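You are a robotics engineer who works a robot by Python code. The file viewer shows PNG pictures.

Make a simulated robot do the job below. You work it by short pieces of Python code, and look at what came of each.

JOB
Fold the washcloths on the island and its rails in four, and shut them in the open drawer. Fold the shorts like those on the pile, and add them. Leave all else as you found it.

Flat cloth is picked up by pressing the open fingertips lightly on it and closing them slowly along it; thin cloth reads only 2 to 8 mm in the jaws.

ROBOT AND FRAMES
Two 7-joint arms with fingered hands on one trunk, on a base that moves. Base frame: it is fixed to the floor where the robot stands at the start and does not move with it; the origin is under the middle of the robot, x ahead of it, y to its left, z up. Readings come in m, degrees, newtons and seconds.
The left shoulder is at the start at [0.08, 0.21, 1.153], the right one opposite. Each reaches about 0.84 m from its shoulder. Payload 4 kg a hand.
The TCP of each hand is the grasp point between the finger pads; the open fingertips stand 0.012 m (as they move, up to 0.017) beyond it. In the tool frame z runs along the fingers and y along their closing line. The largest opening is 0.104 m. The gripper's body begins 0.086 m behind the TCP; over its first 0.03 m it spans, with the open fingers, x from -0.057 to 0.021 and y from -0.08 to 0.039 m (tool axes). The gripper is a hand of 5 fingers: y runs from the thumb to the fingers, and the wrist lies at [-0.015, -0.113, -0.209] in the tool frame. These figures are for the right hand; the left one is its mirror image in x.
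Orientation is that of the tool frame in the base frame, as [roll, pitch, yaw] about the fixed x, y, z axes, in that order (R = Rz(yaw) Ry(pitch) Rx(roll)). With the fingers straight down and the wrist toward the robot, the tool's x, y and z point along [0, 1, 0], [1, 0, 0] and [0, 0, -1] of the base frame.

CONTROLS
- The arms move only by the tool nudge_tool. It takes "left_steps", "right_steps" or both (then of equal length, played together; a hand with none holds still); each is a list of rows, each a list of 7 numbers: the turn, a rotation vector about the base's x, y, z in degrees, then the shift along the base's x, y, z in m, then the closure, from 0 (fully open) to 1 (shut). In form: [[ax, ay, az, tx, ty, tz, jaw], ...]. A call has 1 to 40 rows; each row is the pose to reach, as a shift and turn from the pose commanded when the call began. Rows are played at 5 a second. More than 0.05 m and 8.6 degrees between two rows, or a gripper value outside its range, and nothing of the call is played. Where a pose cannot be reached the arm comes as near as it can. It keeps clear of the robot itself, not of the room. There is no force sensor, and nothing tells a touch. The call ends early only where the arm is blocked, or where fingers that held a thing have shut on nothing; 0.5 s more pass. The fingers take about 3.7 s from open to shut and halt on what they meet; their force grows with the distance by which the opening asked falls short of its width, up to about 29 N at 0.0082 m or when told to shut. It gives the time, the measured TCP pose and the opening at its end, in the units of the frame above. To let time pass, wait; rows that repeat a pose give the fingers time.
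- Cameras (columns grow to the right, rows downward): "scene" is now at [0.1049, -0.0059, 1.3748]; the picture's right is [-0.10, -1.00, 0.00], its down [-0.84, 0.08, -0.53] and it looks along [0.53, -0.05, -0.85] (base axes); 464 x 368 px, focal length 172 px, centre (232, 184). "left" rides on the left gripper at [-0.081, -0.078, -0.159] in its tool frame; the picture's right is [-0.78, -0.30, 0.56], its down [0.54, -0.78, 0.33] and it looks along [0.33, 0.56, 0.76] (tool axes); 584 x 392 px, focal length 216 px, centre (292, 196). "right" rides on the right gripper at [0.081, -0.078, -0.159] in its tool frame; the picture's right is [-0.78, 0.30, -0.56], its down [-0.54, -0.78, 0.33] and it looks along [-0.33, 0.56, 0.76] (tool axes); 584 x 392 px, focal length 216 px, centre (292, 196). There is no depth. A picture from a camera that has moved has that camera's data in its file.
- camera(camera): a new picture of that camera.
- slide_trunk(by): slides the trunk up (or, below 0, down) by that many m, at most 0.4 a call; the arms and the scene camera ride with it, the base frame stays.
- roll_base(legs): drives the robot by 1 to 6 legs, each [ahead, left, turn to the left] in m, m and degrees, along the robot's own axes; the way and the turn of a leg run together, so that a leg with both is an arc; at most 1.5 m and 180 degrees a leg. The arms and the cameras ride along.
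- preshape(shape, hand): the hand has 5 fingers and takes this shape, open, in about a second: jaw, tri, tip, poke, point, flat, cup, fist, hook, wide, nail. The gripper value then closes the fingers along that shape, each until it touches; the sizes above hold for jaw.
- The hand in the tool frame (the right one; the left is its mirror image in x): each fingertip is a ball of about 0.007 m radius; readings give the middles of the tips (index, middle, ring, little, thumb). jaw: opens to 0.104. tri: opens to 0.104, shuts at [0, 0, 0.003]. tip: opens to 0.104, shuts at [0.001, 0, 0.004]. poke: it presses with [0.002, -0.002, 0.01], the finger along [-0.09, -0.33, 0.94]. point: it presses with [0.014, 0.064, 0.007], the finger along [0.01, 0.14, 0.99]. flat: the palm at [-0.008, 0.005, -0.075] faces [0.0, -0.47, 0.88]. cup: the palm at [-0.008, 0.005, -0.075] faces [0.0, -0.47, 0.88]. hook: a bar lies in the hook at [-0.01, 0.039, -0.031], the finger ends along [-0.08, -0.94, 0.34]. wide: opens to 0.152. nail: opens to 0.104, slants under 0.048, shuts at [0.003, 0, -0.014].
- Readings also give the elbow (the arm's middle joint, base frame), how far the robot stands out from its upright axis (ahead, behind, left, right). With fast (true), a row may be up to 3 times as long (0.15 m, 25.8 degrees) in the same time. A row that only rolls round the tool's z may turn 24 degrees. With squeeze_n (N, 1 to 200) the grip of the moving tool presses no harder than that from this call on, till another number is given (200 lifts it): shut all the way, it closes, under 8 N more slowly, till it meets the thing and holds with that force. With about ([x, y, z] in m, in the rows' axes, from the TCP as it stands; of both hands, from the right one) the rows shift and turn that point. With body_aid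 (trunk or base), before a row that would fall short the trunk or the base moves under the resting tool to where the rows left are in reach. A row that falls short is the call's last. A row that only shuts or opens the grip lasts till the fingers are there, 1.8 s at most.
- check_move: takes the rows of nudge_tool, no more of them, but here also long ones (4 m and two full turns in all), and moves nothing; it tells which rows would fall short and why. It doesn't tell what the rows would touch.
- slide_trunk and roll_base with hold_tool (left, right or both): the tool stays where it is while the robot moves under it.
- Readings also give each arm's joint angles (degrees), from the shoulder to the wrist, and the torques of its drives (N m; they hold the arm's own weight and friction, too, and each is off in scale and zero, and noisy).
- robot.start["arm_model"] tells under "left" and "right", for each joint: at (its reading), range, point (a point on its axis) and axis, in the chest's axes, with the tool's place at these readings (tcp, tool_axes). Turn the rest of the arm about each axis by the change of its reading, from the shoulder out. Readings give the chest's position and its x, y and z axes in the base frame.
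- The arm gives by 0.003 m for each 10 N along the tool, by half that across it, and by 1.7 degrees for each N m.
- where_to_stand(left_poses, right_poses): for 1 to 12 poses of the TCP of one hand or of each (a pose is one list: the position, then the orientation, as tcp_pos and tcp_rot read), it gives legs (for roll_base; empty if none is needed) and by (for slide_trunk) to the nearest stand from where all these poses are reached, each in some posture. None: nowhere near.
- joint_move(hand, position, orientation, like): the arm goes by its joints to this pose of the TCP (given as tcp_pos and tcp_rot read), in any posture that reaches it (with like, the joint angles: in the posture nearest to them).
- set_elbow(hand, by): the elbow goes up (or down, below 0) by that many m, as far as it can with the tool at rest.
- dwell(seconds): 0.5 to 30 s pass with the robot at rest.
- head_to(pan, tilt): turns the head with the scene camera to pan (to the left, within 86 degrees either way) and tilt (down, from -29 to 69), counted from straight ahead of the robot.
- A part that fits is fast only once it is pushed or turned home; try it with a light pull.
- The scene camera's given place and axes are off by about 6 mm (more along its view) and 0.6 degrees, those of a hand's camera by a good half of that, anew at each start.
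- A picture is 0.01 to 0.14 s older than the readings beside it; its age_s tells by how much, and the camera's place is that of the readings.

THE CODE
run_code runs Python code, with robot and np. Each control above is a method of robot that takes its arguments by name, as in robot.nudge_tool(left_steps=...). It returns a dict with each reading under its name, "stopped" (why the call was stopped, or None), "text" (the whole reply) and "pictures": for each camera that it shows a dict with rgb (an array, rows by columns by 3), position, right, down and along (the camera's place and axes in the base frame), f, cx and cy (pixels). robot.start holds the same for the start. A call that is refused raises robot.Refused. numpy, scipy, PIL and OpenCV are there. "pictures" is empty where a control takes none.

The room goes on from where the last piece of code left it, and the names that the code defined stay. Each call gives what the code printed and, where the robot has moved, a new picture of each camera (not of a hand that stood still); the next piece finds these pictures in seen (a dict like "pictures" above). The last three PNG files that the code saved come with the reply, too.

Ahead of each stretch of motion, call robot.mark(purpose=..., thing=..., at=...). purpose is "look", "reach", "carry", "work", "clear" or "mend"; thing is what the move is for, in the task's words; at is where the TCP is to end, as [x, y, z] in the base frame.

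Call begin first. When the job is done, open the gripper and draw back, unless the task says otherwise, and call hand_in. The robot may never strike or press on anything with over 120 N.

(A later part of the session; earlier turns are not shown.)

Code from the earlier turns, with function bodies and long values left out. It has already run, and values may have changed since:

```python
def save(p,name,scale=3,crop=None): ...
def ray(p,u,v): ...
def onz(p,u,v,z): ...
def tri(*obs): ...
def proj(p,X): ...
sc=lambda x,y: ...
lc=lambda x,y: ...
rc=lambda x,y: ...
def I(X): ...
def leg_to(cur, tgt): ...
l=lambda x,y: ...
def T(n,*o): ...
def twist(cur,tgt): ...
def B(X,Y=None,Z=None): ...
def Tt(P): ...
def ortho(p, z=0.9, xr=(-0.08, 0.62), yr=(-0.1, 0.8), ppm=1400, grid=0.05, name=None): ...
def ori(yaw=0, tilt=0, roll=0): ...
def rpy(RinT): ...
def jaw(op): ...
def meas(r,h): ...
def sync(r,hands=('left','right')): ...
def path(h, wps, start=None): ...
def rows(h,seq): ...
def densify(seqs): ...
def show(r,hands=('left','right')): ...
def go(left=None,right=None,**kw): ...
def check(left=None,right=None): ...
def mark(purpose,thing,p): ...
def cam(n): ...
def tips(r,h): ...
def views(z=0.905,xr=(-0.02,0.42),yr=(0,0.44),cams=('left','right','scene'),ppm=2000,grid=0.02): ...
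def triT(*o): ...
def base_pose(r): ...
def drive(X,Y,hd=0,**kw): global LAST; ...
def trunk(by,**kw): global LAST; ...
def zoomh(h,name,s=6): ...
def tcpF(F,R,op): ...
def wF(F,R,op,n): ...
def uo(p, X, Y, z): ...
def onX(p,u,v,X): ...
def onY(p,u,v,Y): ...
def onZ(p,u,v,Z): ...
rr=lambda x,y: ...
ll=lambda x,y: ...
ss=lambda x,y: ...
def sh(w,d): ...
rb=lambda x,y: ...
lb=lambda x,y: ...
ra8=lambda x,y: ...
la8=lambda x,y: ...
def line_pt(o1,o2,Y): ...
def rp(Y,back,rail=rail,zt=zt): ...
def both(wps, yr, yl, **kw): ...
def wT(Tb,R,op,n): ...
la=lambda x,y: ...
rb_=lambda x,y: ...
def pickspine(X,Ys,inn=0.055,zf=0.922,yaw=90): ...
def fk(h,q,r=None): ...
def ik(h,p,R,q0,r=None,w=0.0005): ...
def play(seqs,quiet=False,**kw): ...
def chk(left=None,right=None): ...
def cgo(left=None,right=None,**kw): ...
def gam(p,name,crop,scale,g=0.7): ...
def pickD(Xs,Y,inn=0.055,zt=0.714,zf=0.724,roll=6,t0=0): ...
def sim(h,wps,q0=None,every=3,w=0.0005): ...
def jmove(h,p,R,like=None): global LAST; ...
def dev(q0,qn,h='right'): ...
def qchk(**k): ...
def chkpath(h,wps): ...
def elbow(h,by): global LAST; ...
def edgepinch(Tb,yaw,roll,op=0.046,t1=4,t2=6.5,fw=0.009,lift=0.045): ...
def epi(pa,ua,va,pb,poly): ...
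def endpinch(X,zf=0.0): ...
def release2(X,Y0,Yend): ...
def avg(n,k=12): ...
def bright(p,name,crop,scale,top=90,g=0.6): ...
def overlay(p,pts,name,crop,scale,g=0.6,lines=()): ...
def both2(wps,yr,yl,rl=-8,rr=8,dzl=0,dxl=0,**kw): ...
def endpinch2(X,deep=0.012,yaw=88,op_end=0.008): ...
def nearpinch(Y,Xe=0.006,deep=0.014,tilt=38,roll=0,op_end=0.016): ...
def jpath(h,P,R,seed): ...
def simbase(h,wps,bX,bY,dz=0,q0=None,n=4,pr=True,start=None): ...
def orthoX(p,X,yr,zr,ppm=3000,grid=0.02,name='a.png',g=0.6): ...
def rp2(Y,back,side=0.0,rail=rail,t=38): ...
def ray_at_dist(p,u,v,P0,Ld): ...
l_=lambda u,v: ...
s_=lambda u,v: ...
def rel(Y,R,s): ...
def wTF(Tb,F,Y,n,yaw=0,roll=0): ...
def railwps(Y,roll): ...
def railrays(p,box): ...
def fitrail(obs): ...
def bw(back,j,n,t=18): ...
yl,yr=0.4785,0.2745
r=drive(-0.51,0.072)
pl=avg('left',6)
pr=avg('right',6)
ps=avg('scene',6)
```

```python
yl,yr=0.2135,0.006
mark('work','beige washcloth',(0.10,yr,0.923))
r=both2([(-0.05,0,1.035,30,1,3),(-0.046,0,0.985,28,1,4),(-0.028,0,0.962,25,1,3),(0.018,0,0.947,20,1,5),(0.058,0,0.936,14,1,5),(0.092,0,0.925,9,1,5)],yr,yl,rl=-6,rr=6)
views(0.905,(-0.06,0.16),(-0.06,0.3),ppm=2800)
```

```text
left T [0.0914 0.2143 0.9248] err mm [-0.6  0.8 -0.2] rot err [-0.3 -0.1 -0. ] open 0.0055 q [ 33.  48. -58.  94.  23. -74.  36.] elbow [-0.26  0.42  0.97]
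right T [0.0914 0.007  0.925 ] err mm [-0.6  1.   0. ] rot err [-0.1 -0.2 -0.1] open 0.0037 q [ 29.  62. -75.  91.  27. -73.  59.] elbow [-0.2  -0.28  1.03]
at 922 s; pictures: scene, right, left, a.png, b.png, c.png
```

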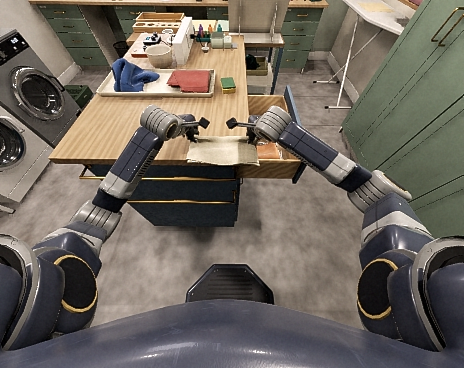

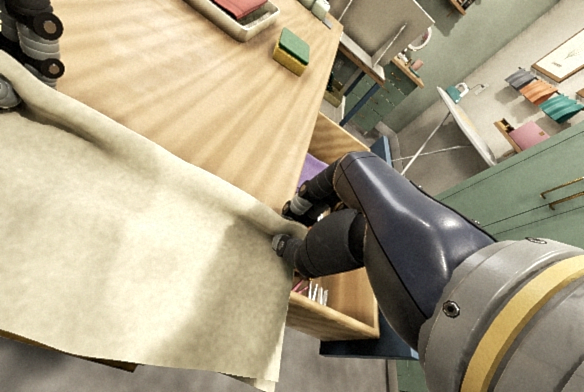

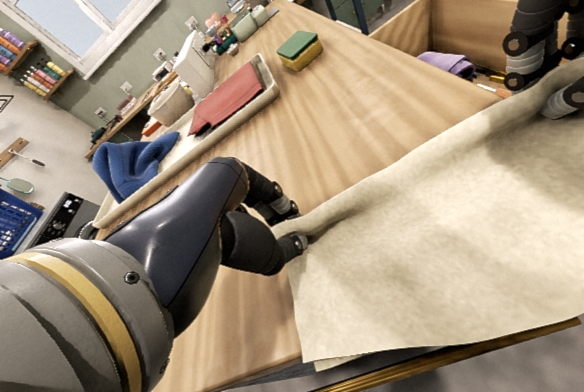

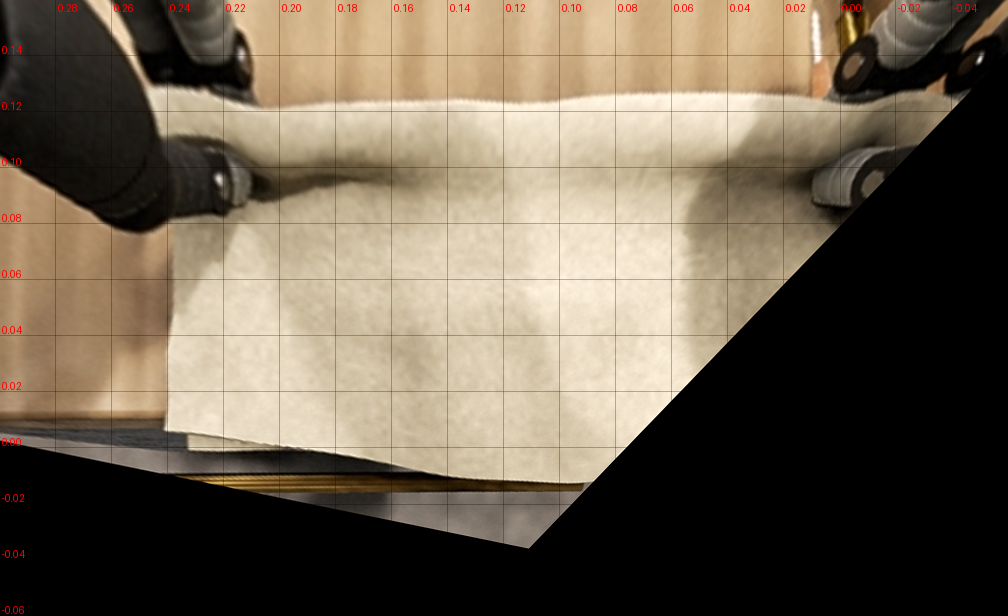

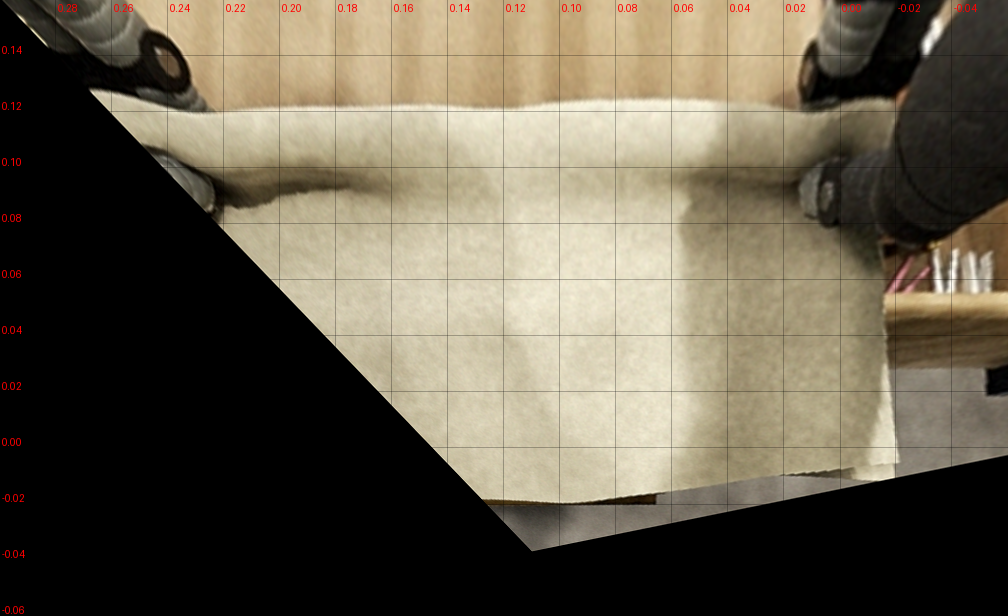

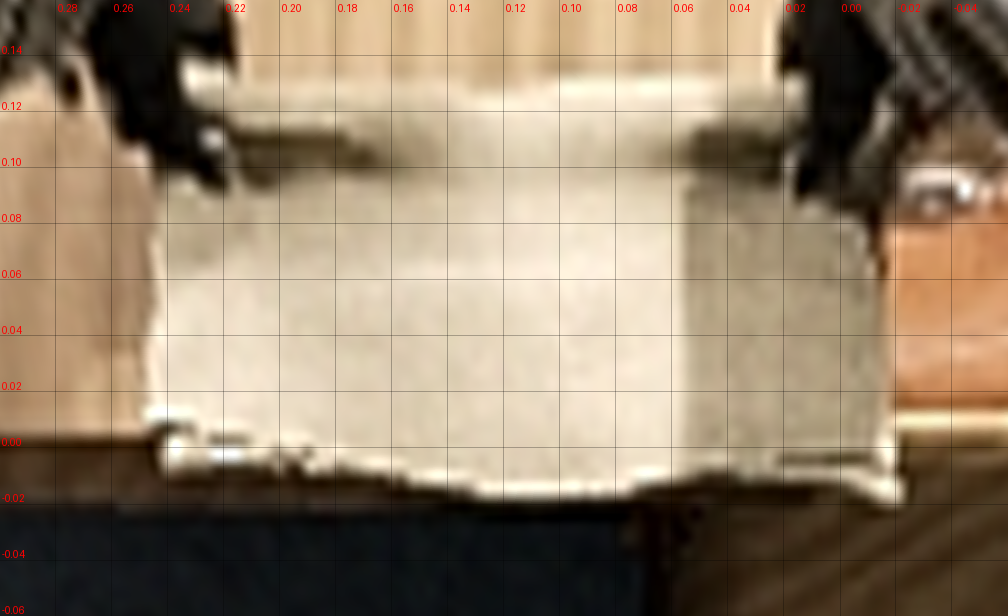

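```python
def rel(Y,roll):
    R=ori(0,9,roll)
    return [wT((0.085,Y,0.921),R,0.022,3),wT((0.101,Y,0.925),R,0.032,3),wT((0.112,Y,0.955),ori(0,12,roll),0.04,3)]
wl=rel(yl,-6)+[((0.09,0.27,1.0),ori(0,18,-8),jaw(0.055),5),((-0.02,0.41,1.03),ori(0,22,-10),jaw(0.066),10)]
wr=rel(yr,6)+[((0.09,-0.04,0.985),ori(28,22,4),jaw(0.055),5),((0.055,-0.072,0.952),ori(89,35,0),jaw(0.066),10)]
sim('right',wr,every=4)
mark('clear','beige washcloth',wr[-1][0])
r=cgo(left=wl,right=wr)
pr=avg('right',8); gam(pr,'a.png',(170,120,330,310),6,0.6)
pl=avg('left',8); ortho(pl,0.905,(-0.06,0.16),(-0.06,0.3),2800,0.02,'b.png')
ps=avg('scene',8); ortho(ps,0.905,(-0.06,0.16),(-0.06,0.3),2800,0.02,'c.png')
```

```text
[0.11 0.01 0.93] [ 27.  64. -74.  87.  28. -71.  57.] 0.0 elb [-0.2  -0.27  1.04] wr [-0.04 -0.03  1.11]
[0.14 0.01 0.95] [ 25.  68. -72.  82.  30. -69.  55.] 0.0 elb [-0.18 -0.27  1.05] wr [-0.02 -0.03  1.13]
[ 0.11 -0.02  0.98] [ 39.  66. -73.  93.  41. -57.  35.] 0.0 elb [-0.23 -0.32  1.05] wr [-0.04 -0.1   1.14]
[ 0.08 -0.05  0.98] [ 53.  62. -73.  92.  77. -46. -12.] 0.0 elb [-0.28 -0.36  1.03] wr [-0.05 -0.19  1.12]
[ 0.06 -0.07  0.96] [ 50.  57. -63.  76. 106. -64. -58.] 0.0 elb [-0.28 -0.34  1.  ] wr [-0.   -0.26  1.09]
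[ 0.06 -0.07  0.95] [ 38.  62. -57.  50. 119. -88. -85.] 0.0 elb [-0.23 -0.31  1.02] wr [ 0.07 -0.29  1.06]
left T [-0.0208  0.4114  1.03  ] err mm [-0.8  1.4  0. ] rot err [-0.  -0.1 -0.1] open 0.0648 q [ 74.  42. -44. 115.  55. -79.   3.] elbow [-0.39  0.47  0.94]
right T [ 0.0549 -0.0713  0.9524] err mm [-0.1  0.7  0.4] rot err [ 0.2 -0.  -0.2] open 0.0648 q [ 40.  63. -59.  51. 122. -87. -86.] elbow [-0.23 -0.31  1.03]
at 927 s; pictures: scene, right, left, a.png, b.png, c.png
```

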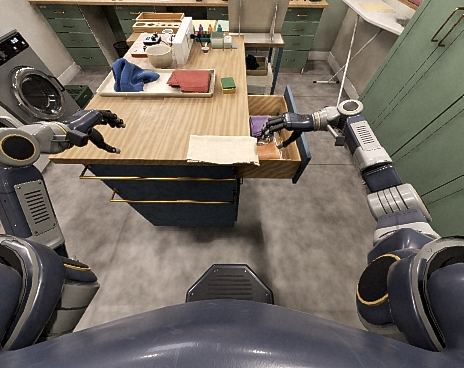

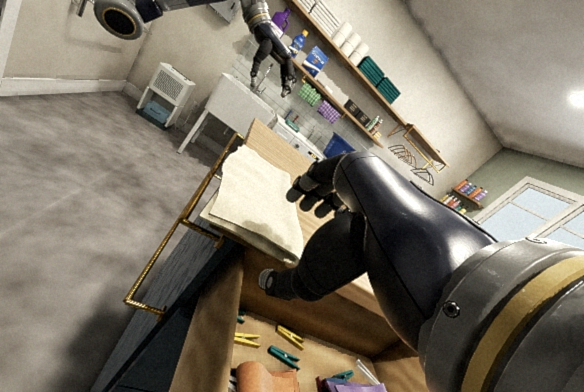

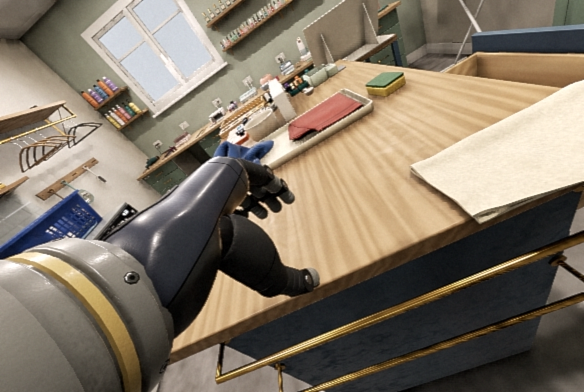

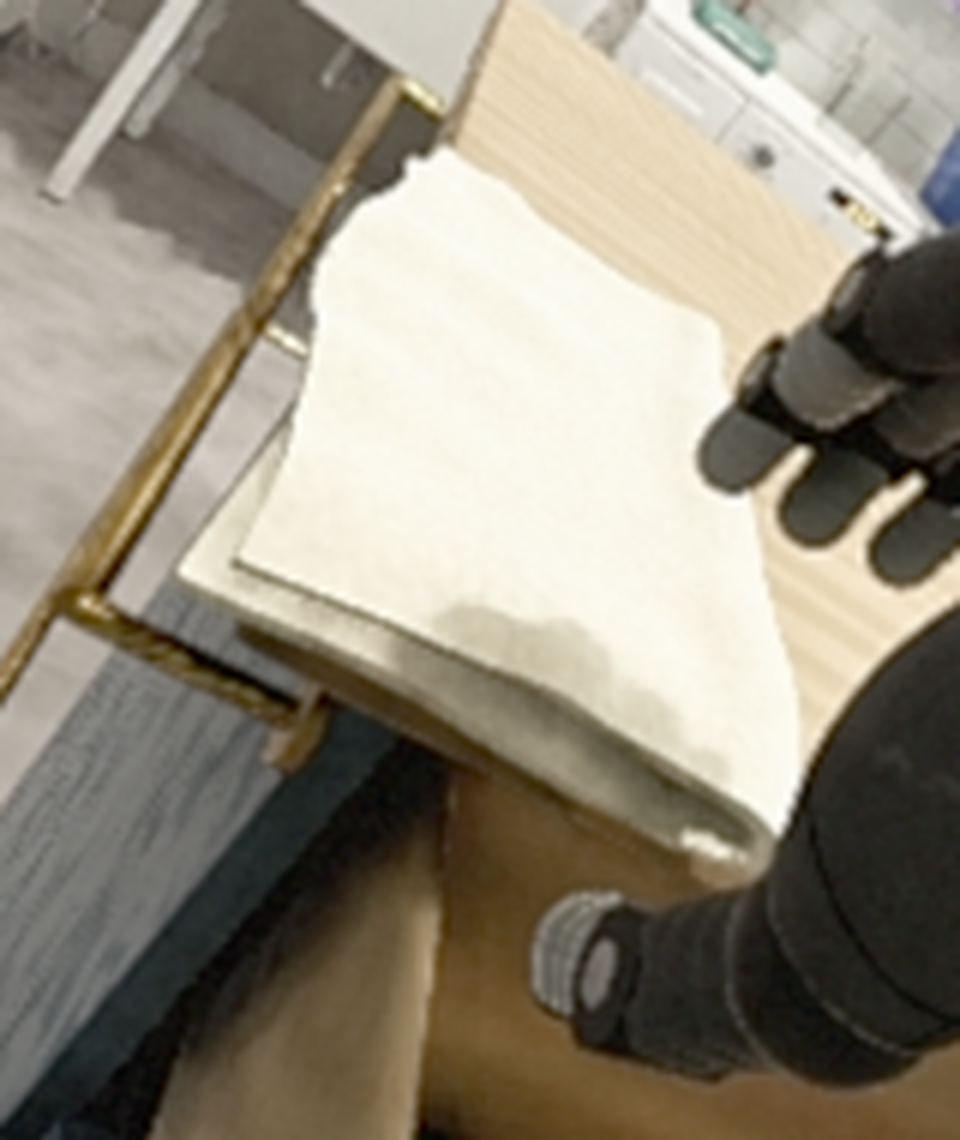

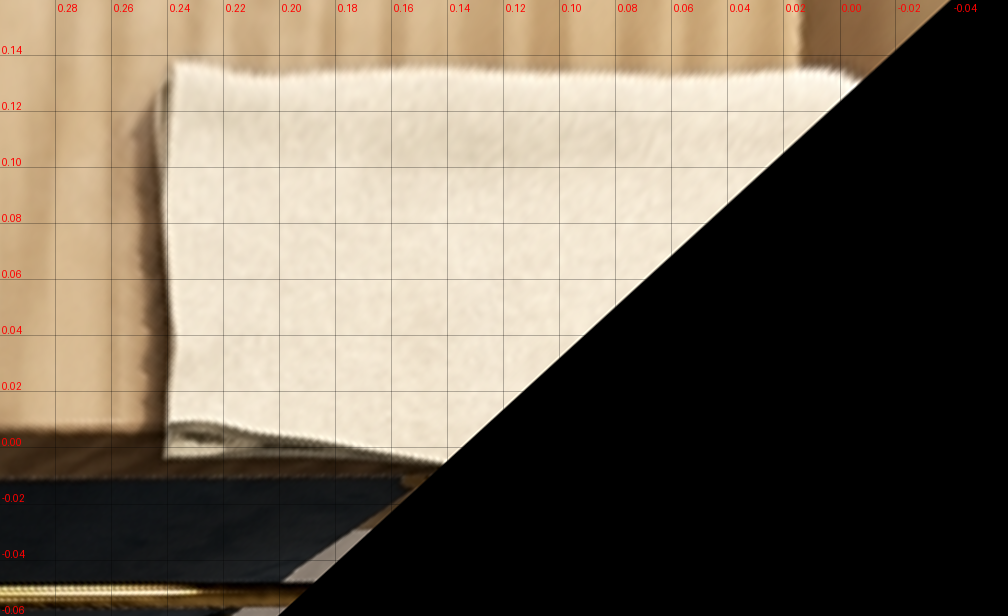

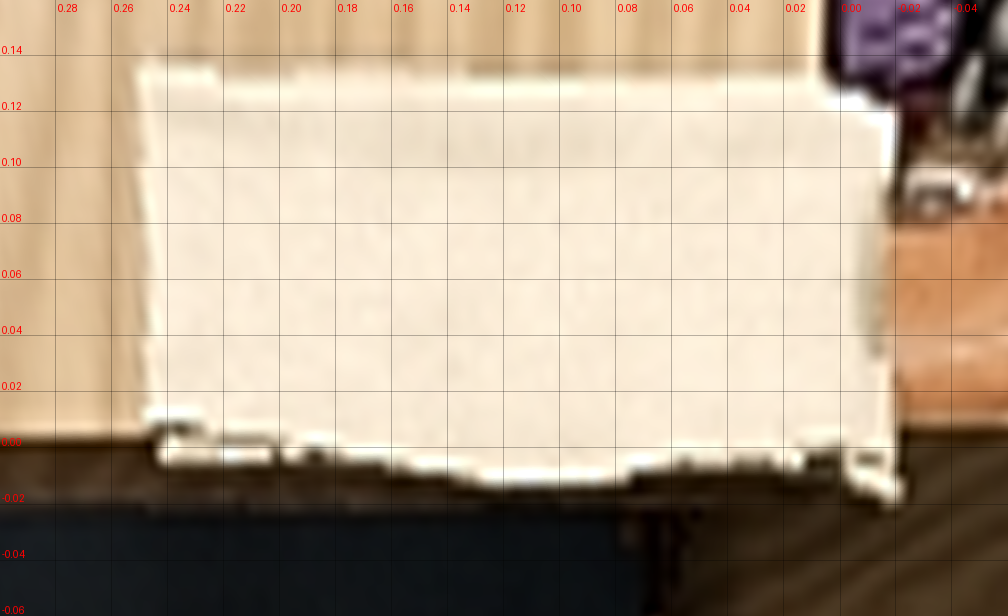

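```python
for nm,(u,v) in {'bot mid':(500,762),'top mid':(560,700),'bot corner':(178,575),'top corner':(236,565),'bot far':(620,828),'loop':(745,880)}.items():
    print(nm,[onY(pr,170+u/6,120+v/6,Y).round(3) for Y in (-0.01,-0.016,-0.022)])
X=0.058;yaw=90
test=[wT((X,-0.008,0.876),ori(yaw,38,0),0.066,5),((X,0.019,0.955),ori(yaw,34,0),1,4),((X,0.054,0.987),ori(yaw,22,0),1,4),((X,0.109,0.996),ori(yaw,8,0),1,5),((X,0.160,0.978),ori(yaw,-5,0),1,5),((X,0.195,0.945),ori(yaw,-14,0),1,5)]
sim('right',test,every=4); print(chkpath('right',test))
```

```text
bot mid [array([ 0.061, -0.01 ,  0.879]), array([ 0.058, -0.016,  0.883]), array([ 0.056, -0.022,  0.887])]
top mid [array([ 0.062, -0.01 ,  0.899]), array([ 0.059, -0.016,  0.902]), array([ 0.057, -0.022,  0.906])]
bot corner [array([-0.013, -0.01 ,  0.882]), array([-0.014, -0.016,  0.886]), array([-0.014, -0.022,  0.89 ])]
top corner [array([-0.006, -0.01 ,  0.89 ]), array([-0.007, -0.016,  0.894]), array([-0.007, -0.022,  0.898])]
bot far [array([ 0.093, -0.01 ,  0.878]), array([ 0.089, -0.016,  0.882]), array([ 0.086, -0.022,  0.887])]
loop [array([ 0.125, -0.01 ,  0.881]), array([ 0.121, -0.016,  0.886]), array([ 0.116, -0.022,  0.89 ])]
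[0.06 0.01 0.91] [ 30.  57. -60.  48. 122. -79. -90.] 0.0 elb [-0.22 -0.28  1.  ] wr [ 0.07 -0.21  1.01]
[0.06 0.02 0.94] [ 31.  61. -61.  53. 120. -77. -83.] 0.0 elb [-0.21 -0.28  1.02] wr [ 0.07 -0.19  1.05]
[0.06 0.04 0.98] [ 28.  69. -64.  59. 116. -74. -69.] 0.0 elb [-0.19 -0.28  1.06] wr [ 0.07 -0.15  1.12]
[0.06 0.09 0.99] [ 20.  78. -69.  59. 110. -72. -58.] 0.0 elb [-0.16 -0.25  1.1 ] wr [ 0.07 -0.07  1.17]
[0.06 0.13 0.99] [ 10.  84. -73.  53. 105. -73. -51.] 0.0 elb [-0.14 -0.2   1.14] wr [0.07 0.01 1.2 ]
[0.06 0.17 0.97] [ -2.  88. -78.  42. 101. -75. -47.] 0.0 elb [-0.13 -0.14  1.16] wr [0.07 0.08 1.19]
[0.06 0.2  0.94] [-13.  88. -82.  30.  99. -76. -48.] 0.0 elb [-0.13 -0.09  1.16] wr [0.07 0.14 1.18]
(True, 'every row is in reach\nright fingertips at the last pose, as now bent (base frame): [[0.924, 0.358, 0.932], [0.929, 0.342, 0.932], [0.933, 0.')
at 927 s; pictures: scene
```

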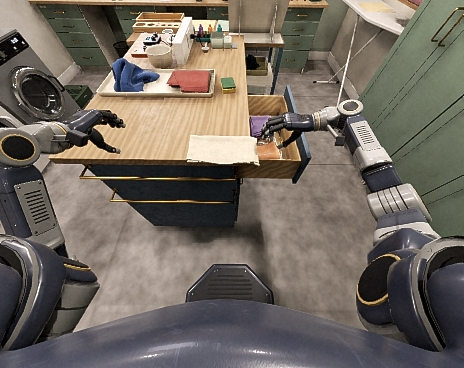

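```python
R9=ori(yaw,38,0)
app=[wT((X,-0.052,0.882),R9,0.074,4),wT((X,-0.032,0.869),R9,0.078,2),wT((X,-0.0055,0.868),R9,0.078,3),wT((X,-0.0055,0.876),R9,0.070,2),wT((X,-0.011,0.884),R9,0.058,3),wT((X,-0.014,0.891),R9,0.048,3),wT((X,-0.0055,0.892),R9,0.044,3)]
mark('reach','beige washcloth',app[-1][0])
r=cgo(right=app); print(tips(r,'right').round(4))
pr=avg('right',12); gam(pr,'a.png',(195,195,365,335),7,0.55)
```

```text
right T [0.0581 0.0149 0.9127] err mm [ 0.1 -0.7  0.5] rot err [ 0.   0.  -0.1] open 0.045 q [ 31.  58. -61.  49. 122. -78. -89.] elbow [-0.22 -0.28  1.01]
[[ 0.0522  0.0406  0.9277]
 [ 0.0688  0.0401  0.9276]
 [ 0.0847  0.0371  0.9308]
 [ 0.101   0.0329  0.9416]
 [ 0.0578 -0.0088  0.8903]]
at 932 s; pictures: scene, right, a.png
```

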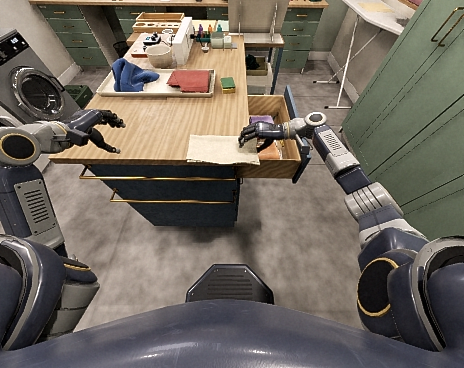

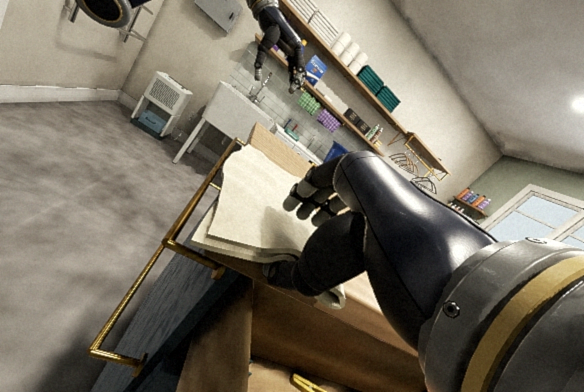

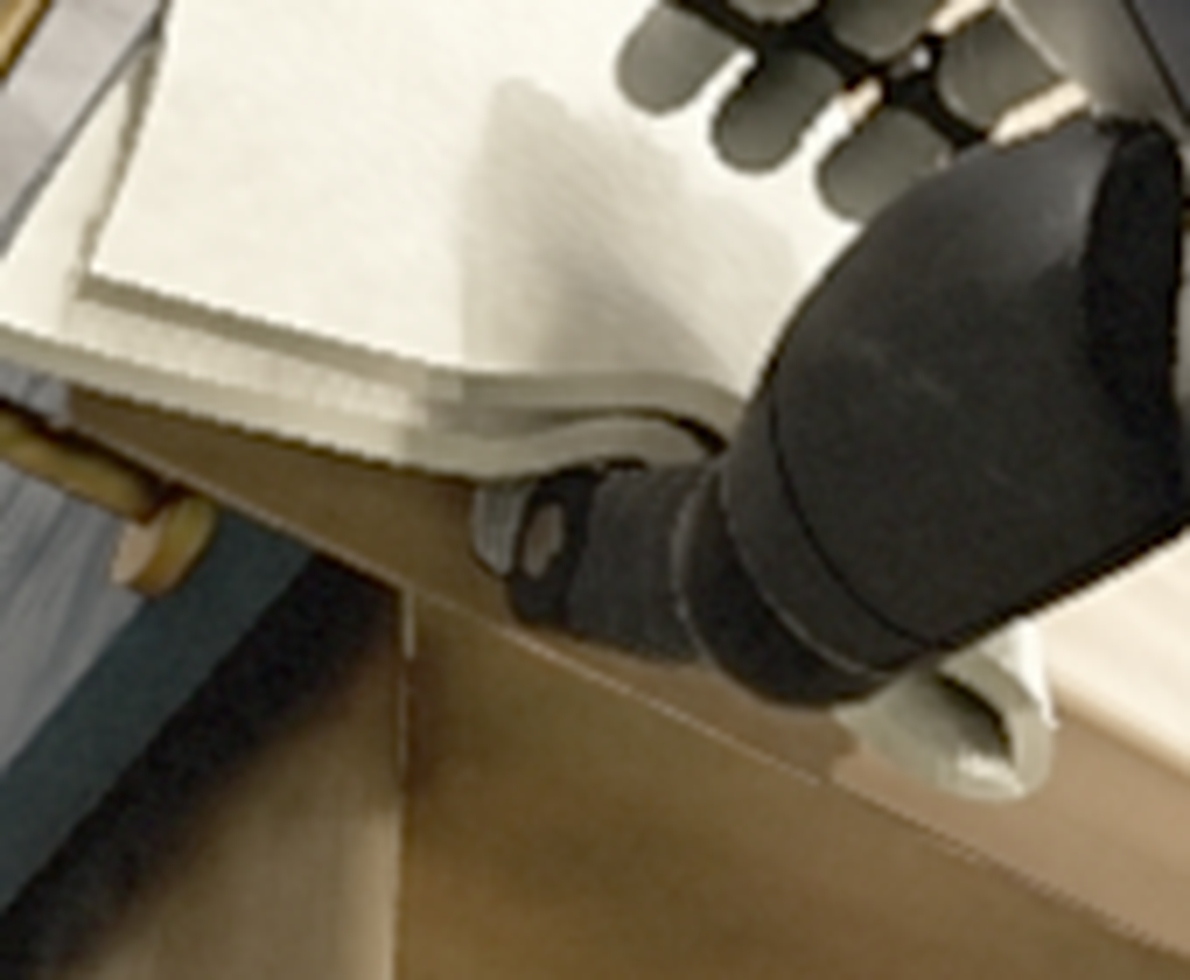

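```python
w3=wT((X,-0.002,0.911),R9,0.006,4)
cl=[wT((X,-0.008,0.902),R9,0.032,3),wT((X,-0.005,0.910),R9,0.020,3),w3,(w3[0]+[0,0,0.0005],R9,1,2),(None,None,1,1),((X,0.017,0.953),ori(yaw,34,0),1,4)]
r=cgo(right=cl,squeeze_n=12); print(tips(r,'right').round(4))
pr=avg('right',8); gam(pr,'a.png',(175,165,375,365),5,0.5)
ps=avg('scene',8); gam(ps,'b.png',(175,115,295,185),9,0.9)
```

```text
right T [0.0578 0.0183 0.9529] err mm [-0.2  1.3 -0.1] rot err [ 0.3  0.3 -0. ] open 0.007 q [ 32.  62. -62.  55. 121. -77. -81.] elbow [-0.21 -0.29  1.03]
[[0.0524 0.0297 0.9562]
 [0.0684 0.0268 0.9552]
 [0.0849 0.0218 0.9558]
 [0.1009 0.0175 0.966 ]
 [0.0567 0.0146 0.9477]]
at 937 s; pictures: scene, right, a.png, b.png
```

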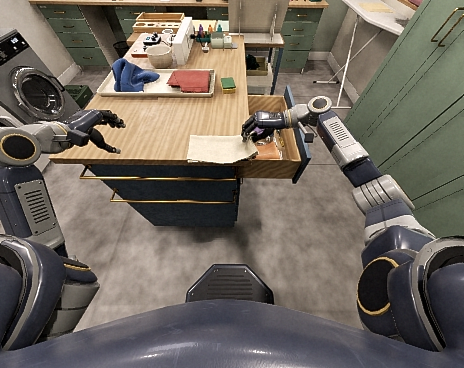

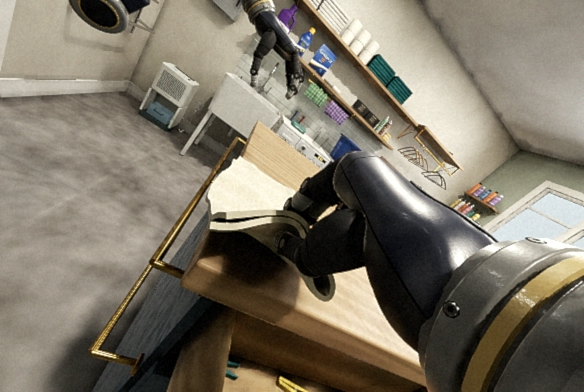

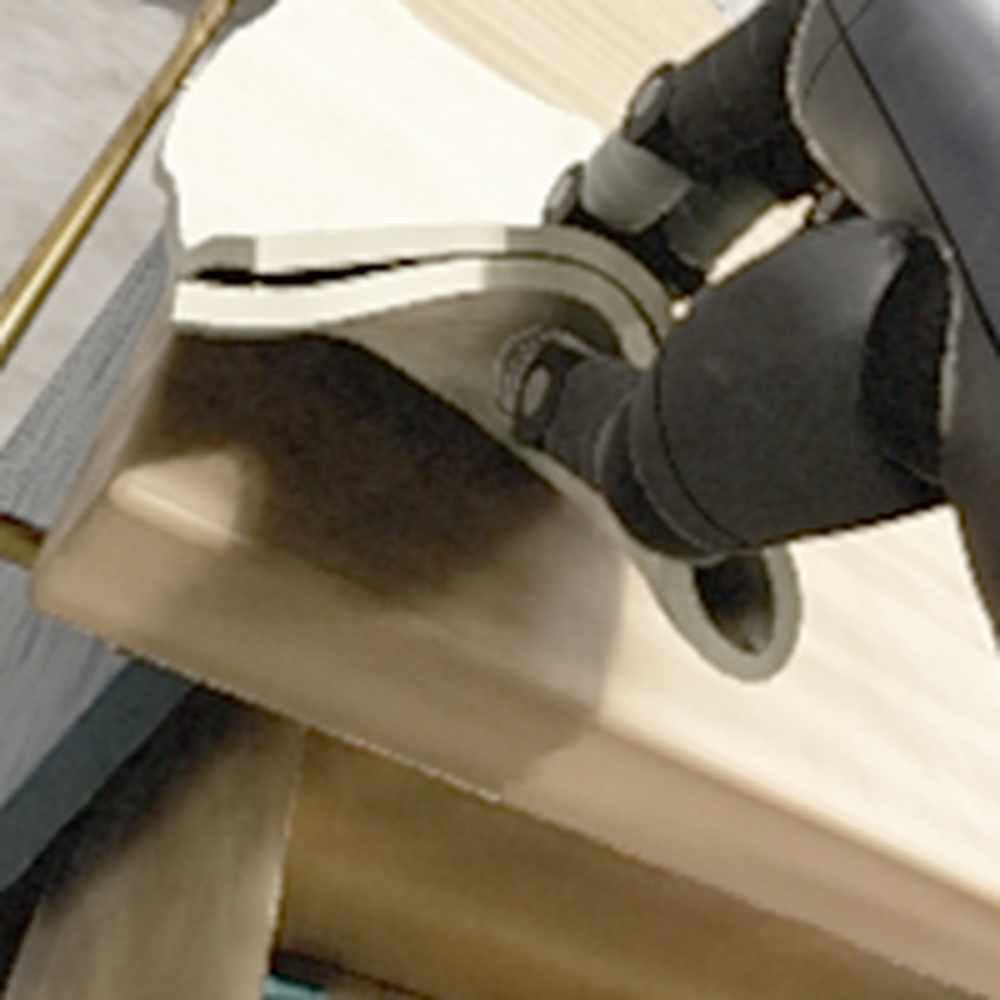

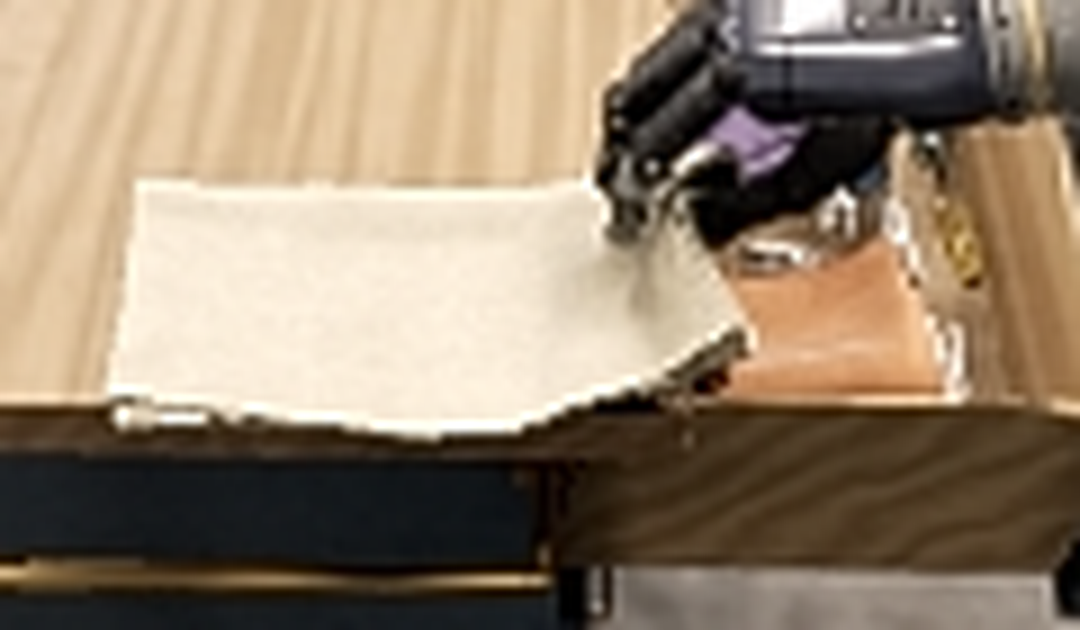

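```python
mark('work','beige washcloth',(0.06,0.192,0.945))
r=cgo(right=[((0.058,0.054,0.986),ori(yaw,22,0),1,4),((0.059,0.109,0.995),ori(yaw,8,0),1,5),((0.060,0.160,0.977),ori(yaw,-5,0),1,5),((0.060,0.191,0.945),ori(yaw,-14,0),1,5)])
views(0.912,(-0.06,0.2),(0.0,0.32),ppm=2800)
```

```text
right T [0.0602 0.1922 0.9455] err mm [0.2 1.2 0.5] rot err [ 0.1 -0.3 -0.1] open 0.005 q [-12.  88. -82.  32.  99. -76. -47.] elbow [-0.13 -0.09  1.16]
at 941 s; pictures: scene, right, a.png, b.png, c.png
```

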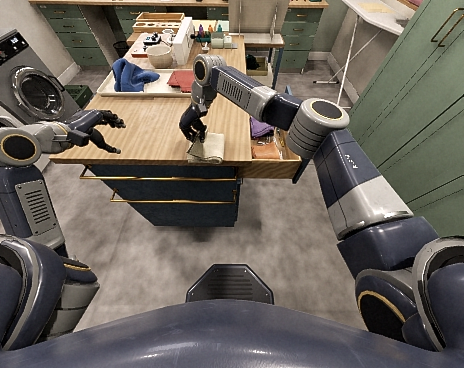

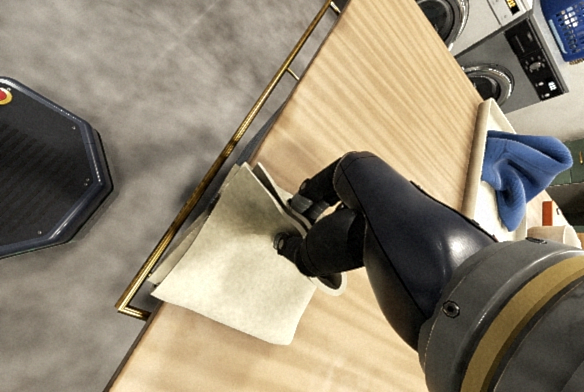

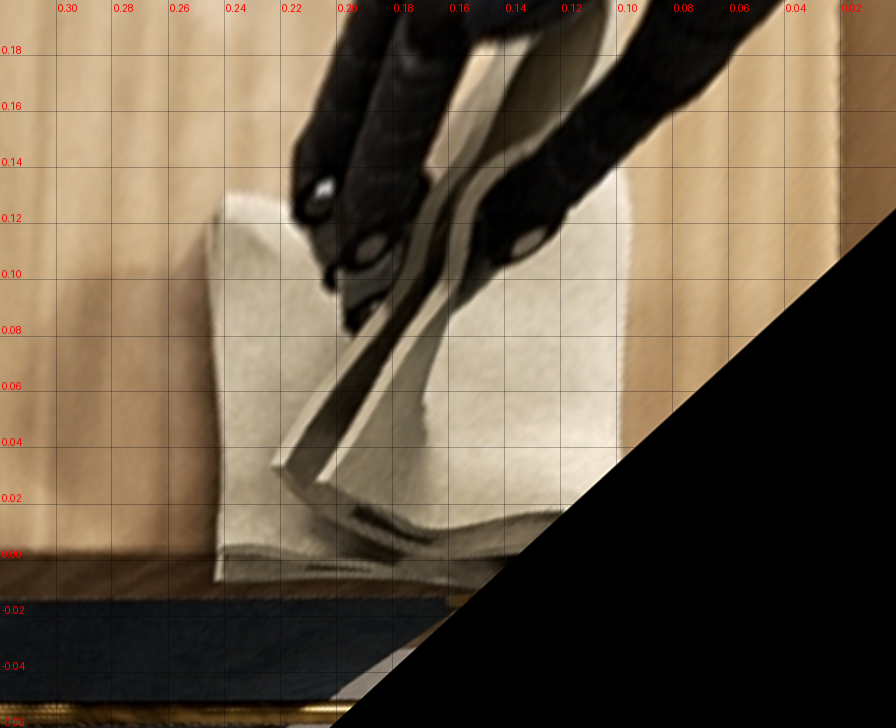

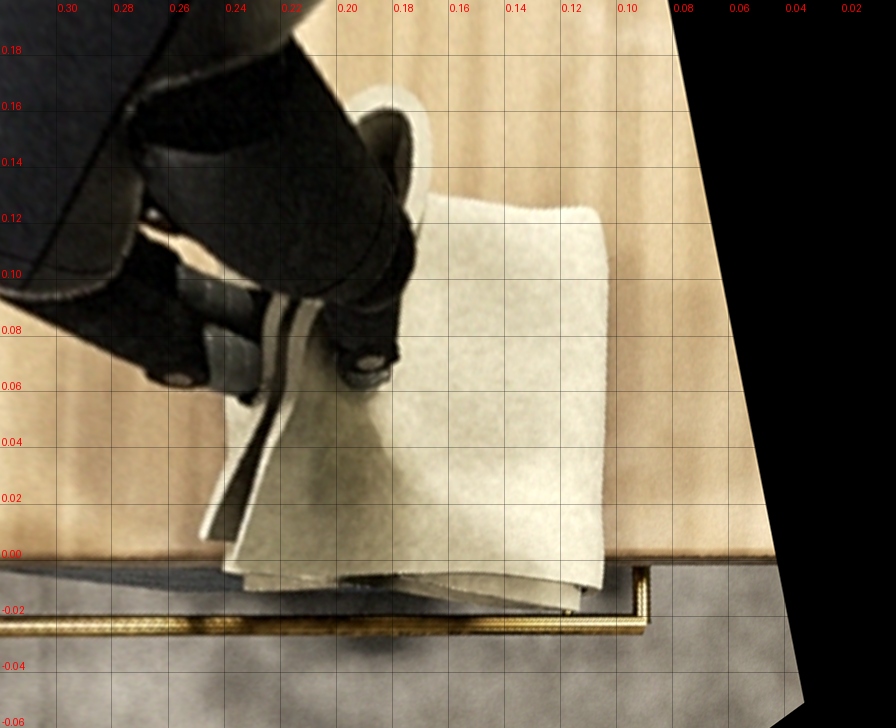

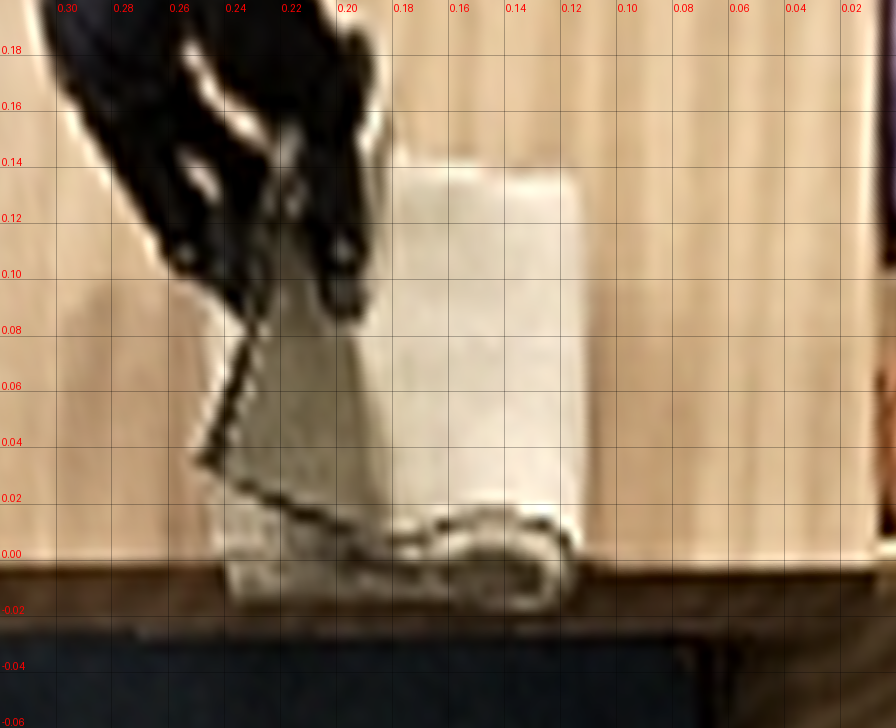

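```python
w=[((0.060,0.196,0.944),ori(yaw,-14,0),1,2)]+release2(0.060,0.198,0.241)
mark('clear','beige washcloth',w[-1][0])
r=cgo(right=w)
views(0.915,(-0.06,0.2),(0.0,0.32),ppm=2800)
```

```text
right T [0.0593 0.1172 0.985 ] err mm [-0.7  1.2  0. ] rot err [ 0.  -0.1  0. ] open 0.0693 q [ 17.  79. -71.  58. 110. -69. -57.] elbow [-0.15 -0.24  1.11]
at 947 s; pictures: scene, right, a.png, b.png, c.png
```

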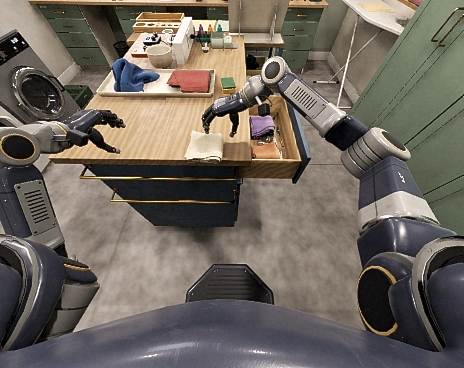

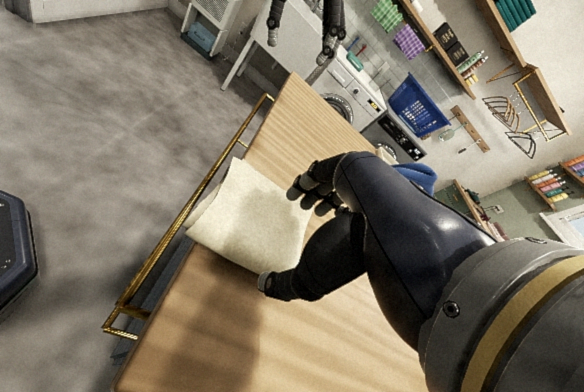

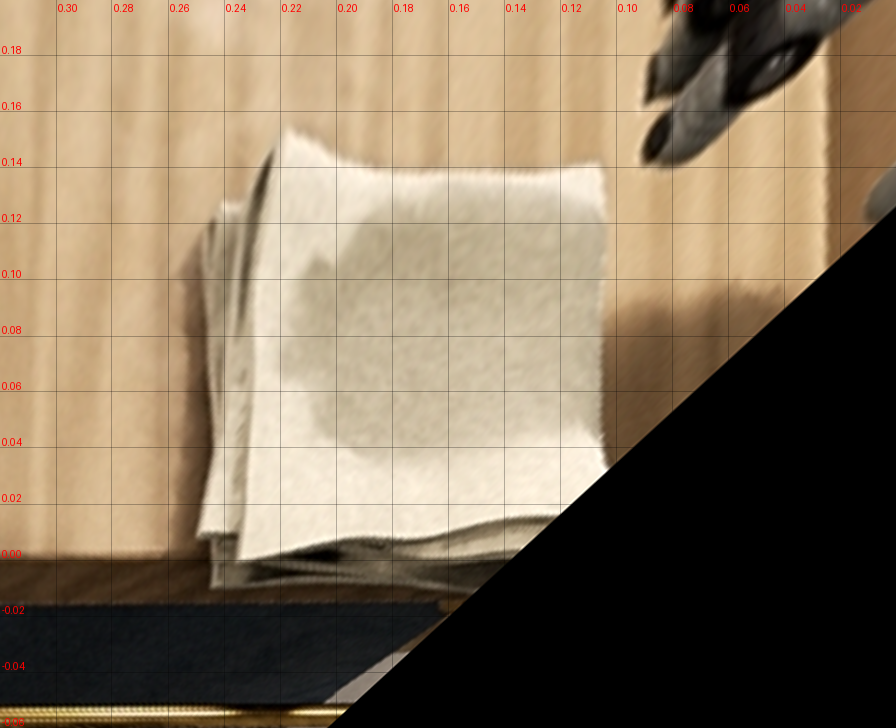

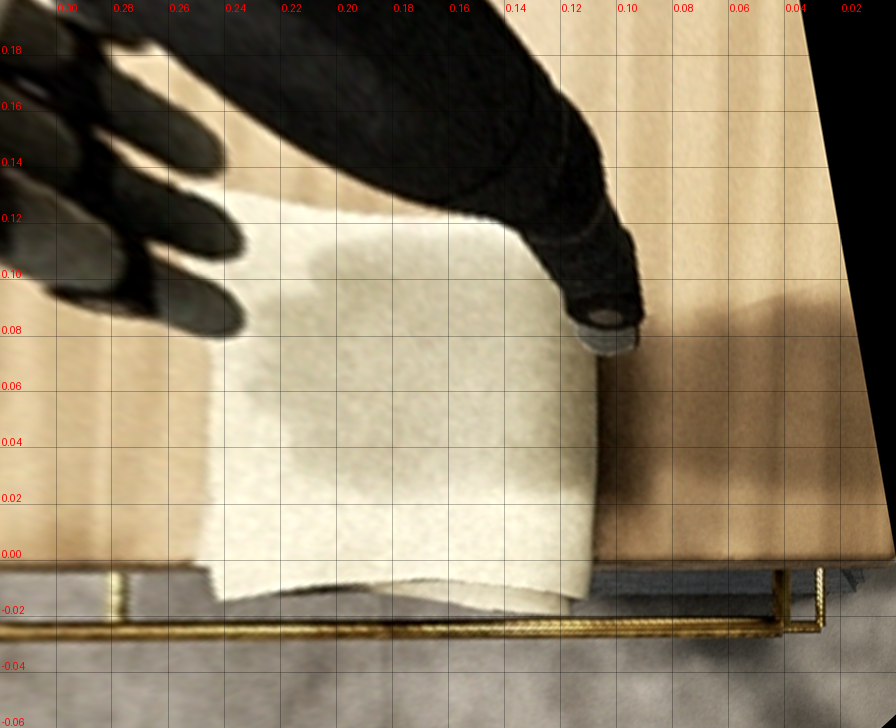

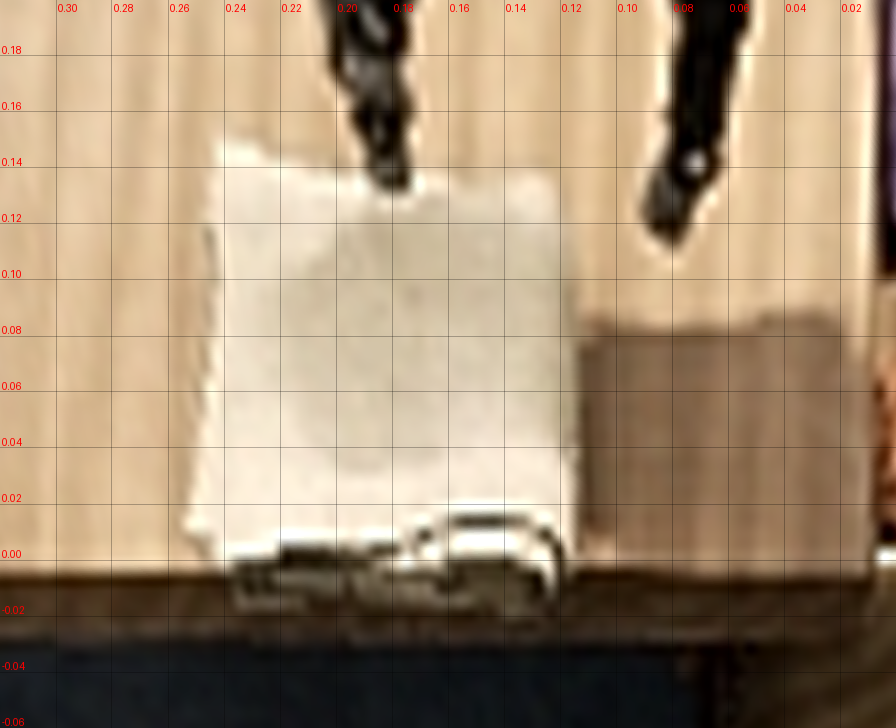

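```python
wr=[((0.055,0.02,1.02),ori(60,20,2),jaw(0.06),6),((0.02,-0.12,1.03),ori(10,30,5),jaw(0.05),9)]
wl=[((-0.03,0.38,1.02),ori(0,26,-8),jaw(0.066),3),((-0.035,0.29,0.99),ori(0,30,-4),jaw(0.068),6),((-0.035,0.19,0.953),ori(0,36,0),jaw(0.072),6)]
sim('right',wr,every=5); sim('left',wl,every=5)
mark('reach','beige washcloth',wl[-1][0])
r=cgo(left=wl,right=wr)
pl=avg('left',8); gam(pl,'a.png',(260,150,460,330),5,0.7)
```

```text
[0.06 0.04 1.02] [ 38.  77. -74.  82. 101. -54. -31.] 0.0 elb [-0.21 -0.33  1.1 ] wr [ 0.   -0.13  1.18]
[ 0.04 -0.06  1.03] [ 61.  74. -78. 105.  76. -43.   3.] 0.0 elb [-0.3  -0.4   1.09] wr [-0.1  -0.19  1.17]
[ 0.02 -0.12  1.03] [ 70.  59. -77. 121.  36. -56.  36.] 0.0 elb [-0.36 -0.38  1.02] wr [-0.17 -0.19  1.15]
[-0.03  0.35  1.01] [ 74.  28. -52. 127.  38. -75.   4.] 0.0 elb [-0.41  0.41  0.9 ] wr [-0.23  0.39  1.14]
[-0.04  0.27  0.98] [ 67.   7. -66. 132.   8. -67.   4.] 0.0 elb [-0.44  0.32  0.88] wr [-0.24  0.3   1.1 ]
[-0.04  0.19  0.95] [ 55. -18. -69. 127. -23. -46.   4.] 0.0 elb [-0.5   0.21  0.89] wr [-0.25  0.21  1.06]
left T [-0.0352  0.1909  0.9528] err mm [-0.2  0.9 -0.2] rot err [-0.1 -0.2  0. ] open 0.0707 q [ 57. -21. -69. 128. -22. -45.  -1.] elbow [-0.51  0.2   0.9 ]
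right T [ 0.0199 -0.1189  1.0303] err mm [-0.1  1.1  0.3] rot err [-0.1 -0.1 -0. ] open 0.05 q [ 71.  63. -80. 122.  35. -54.  41.] elbow [-0.36 -0.39  1.04]
at 951 s; pictures: scene, right, left, a.png
```

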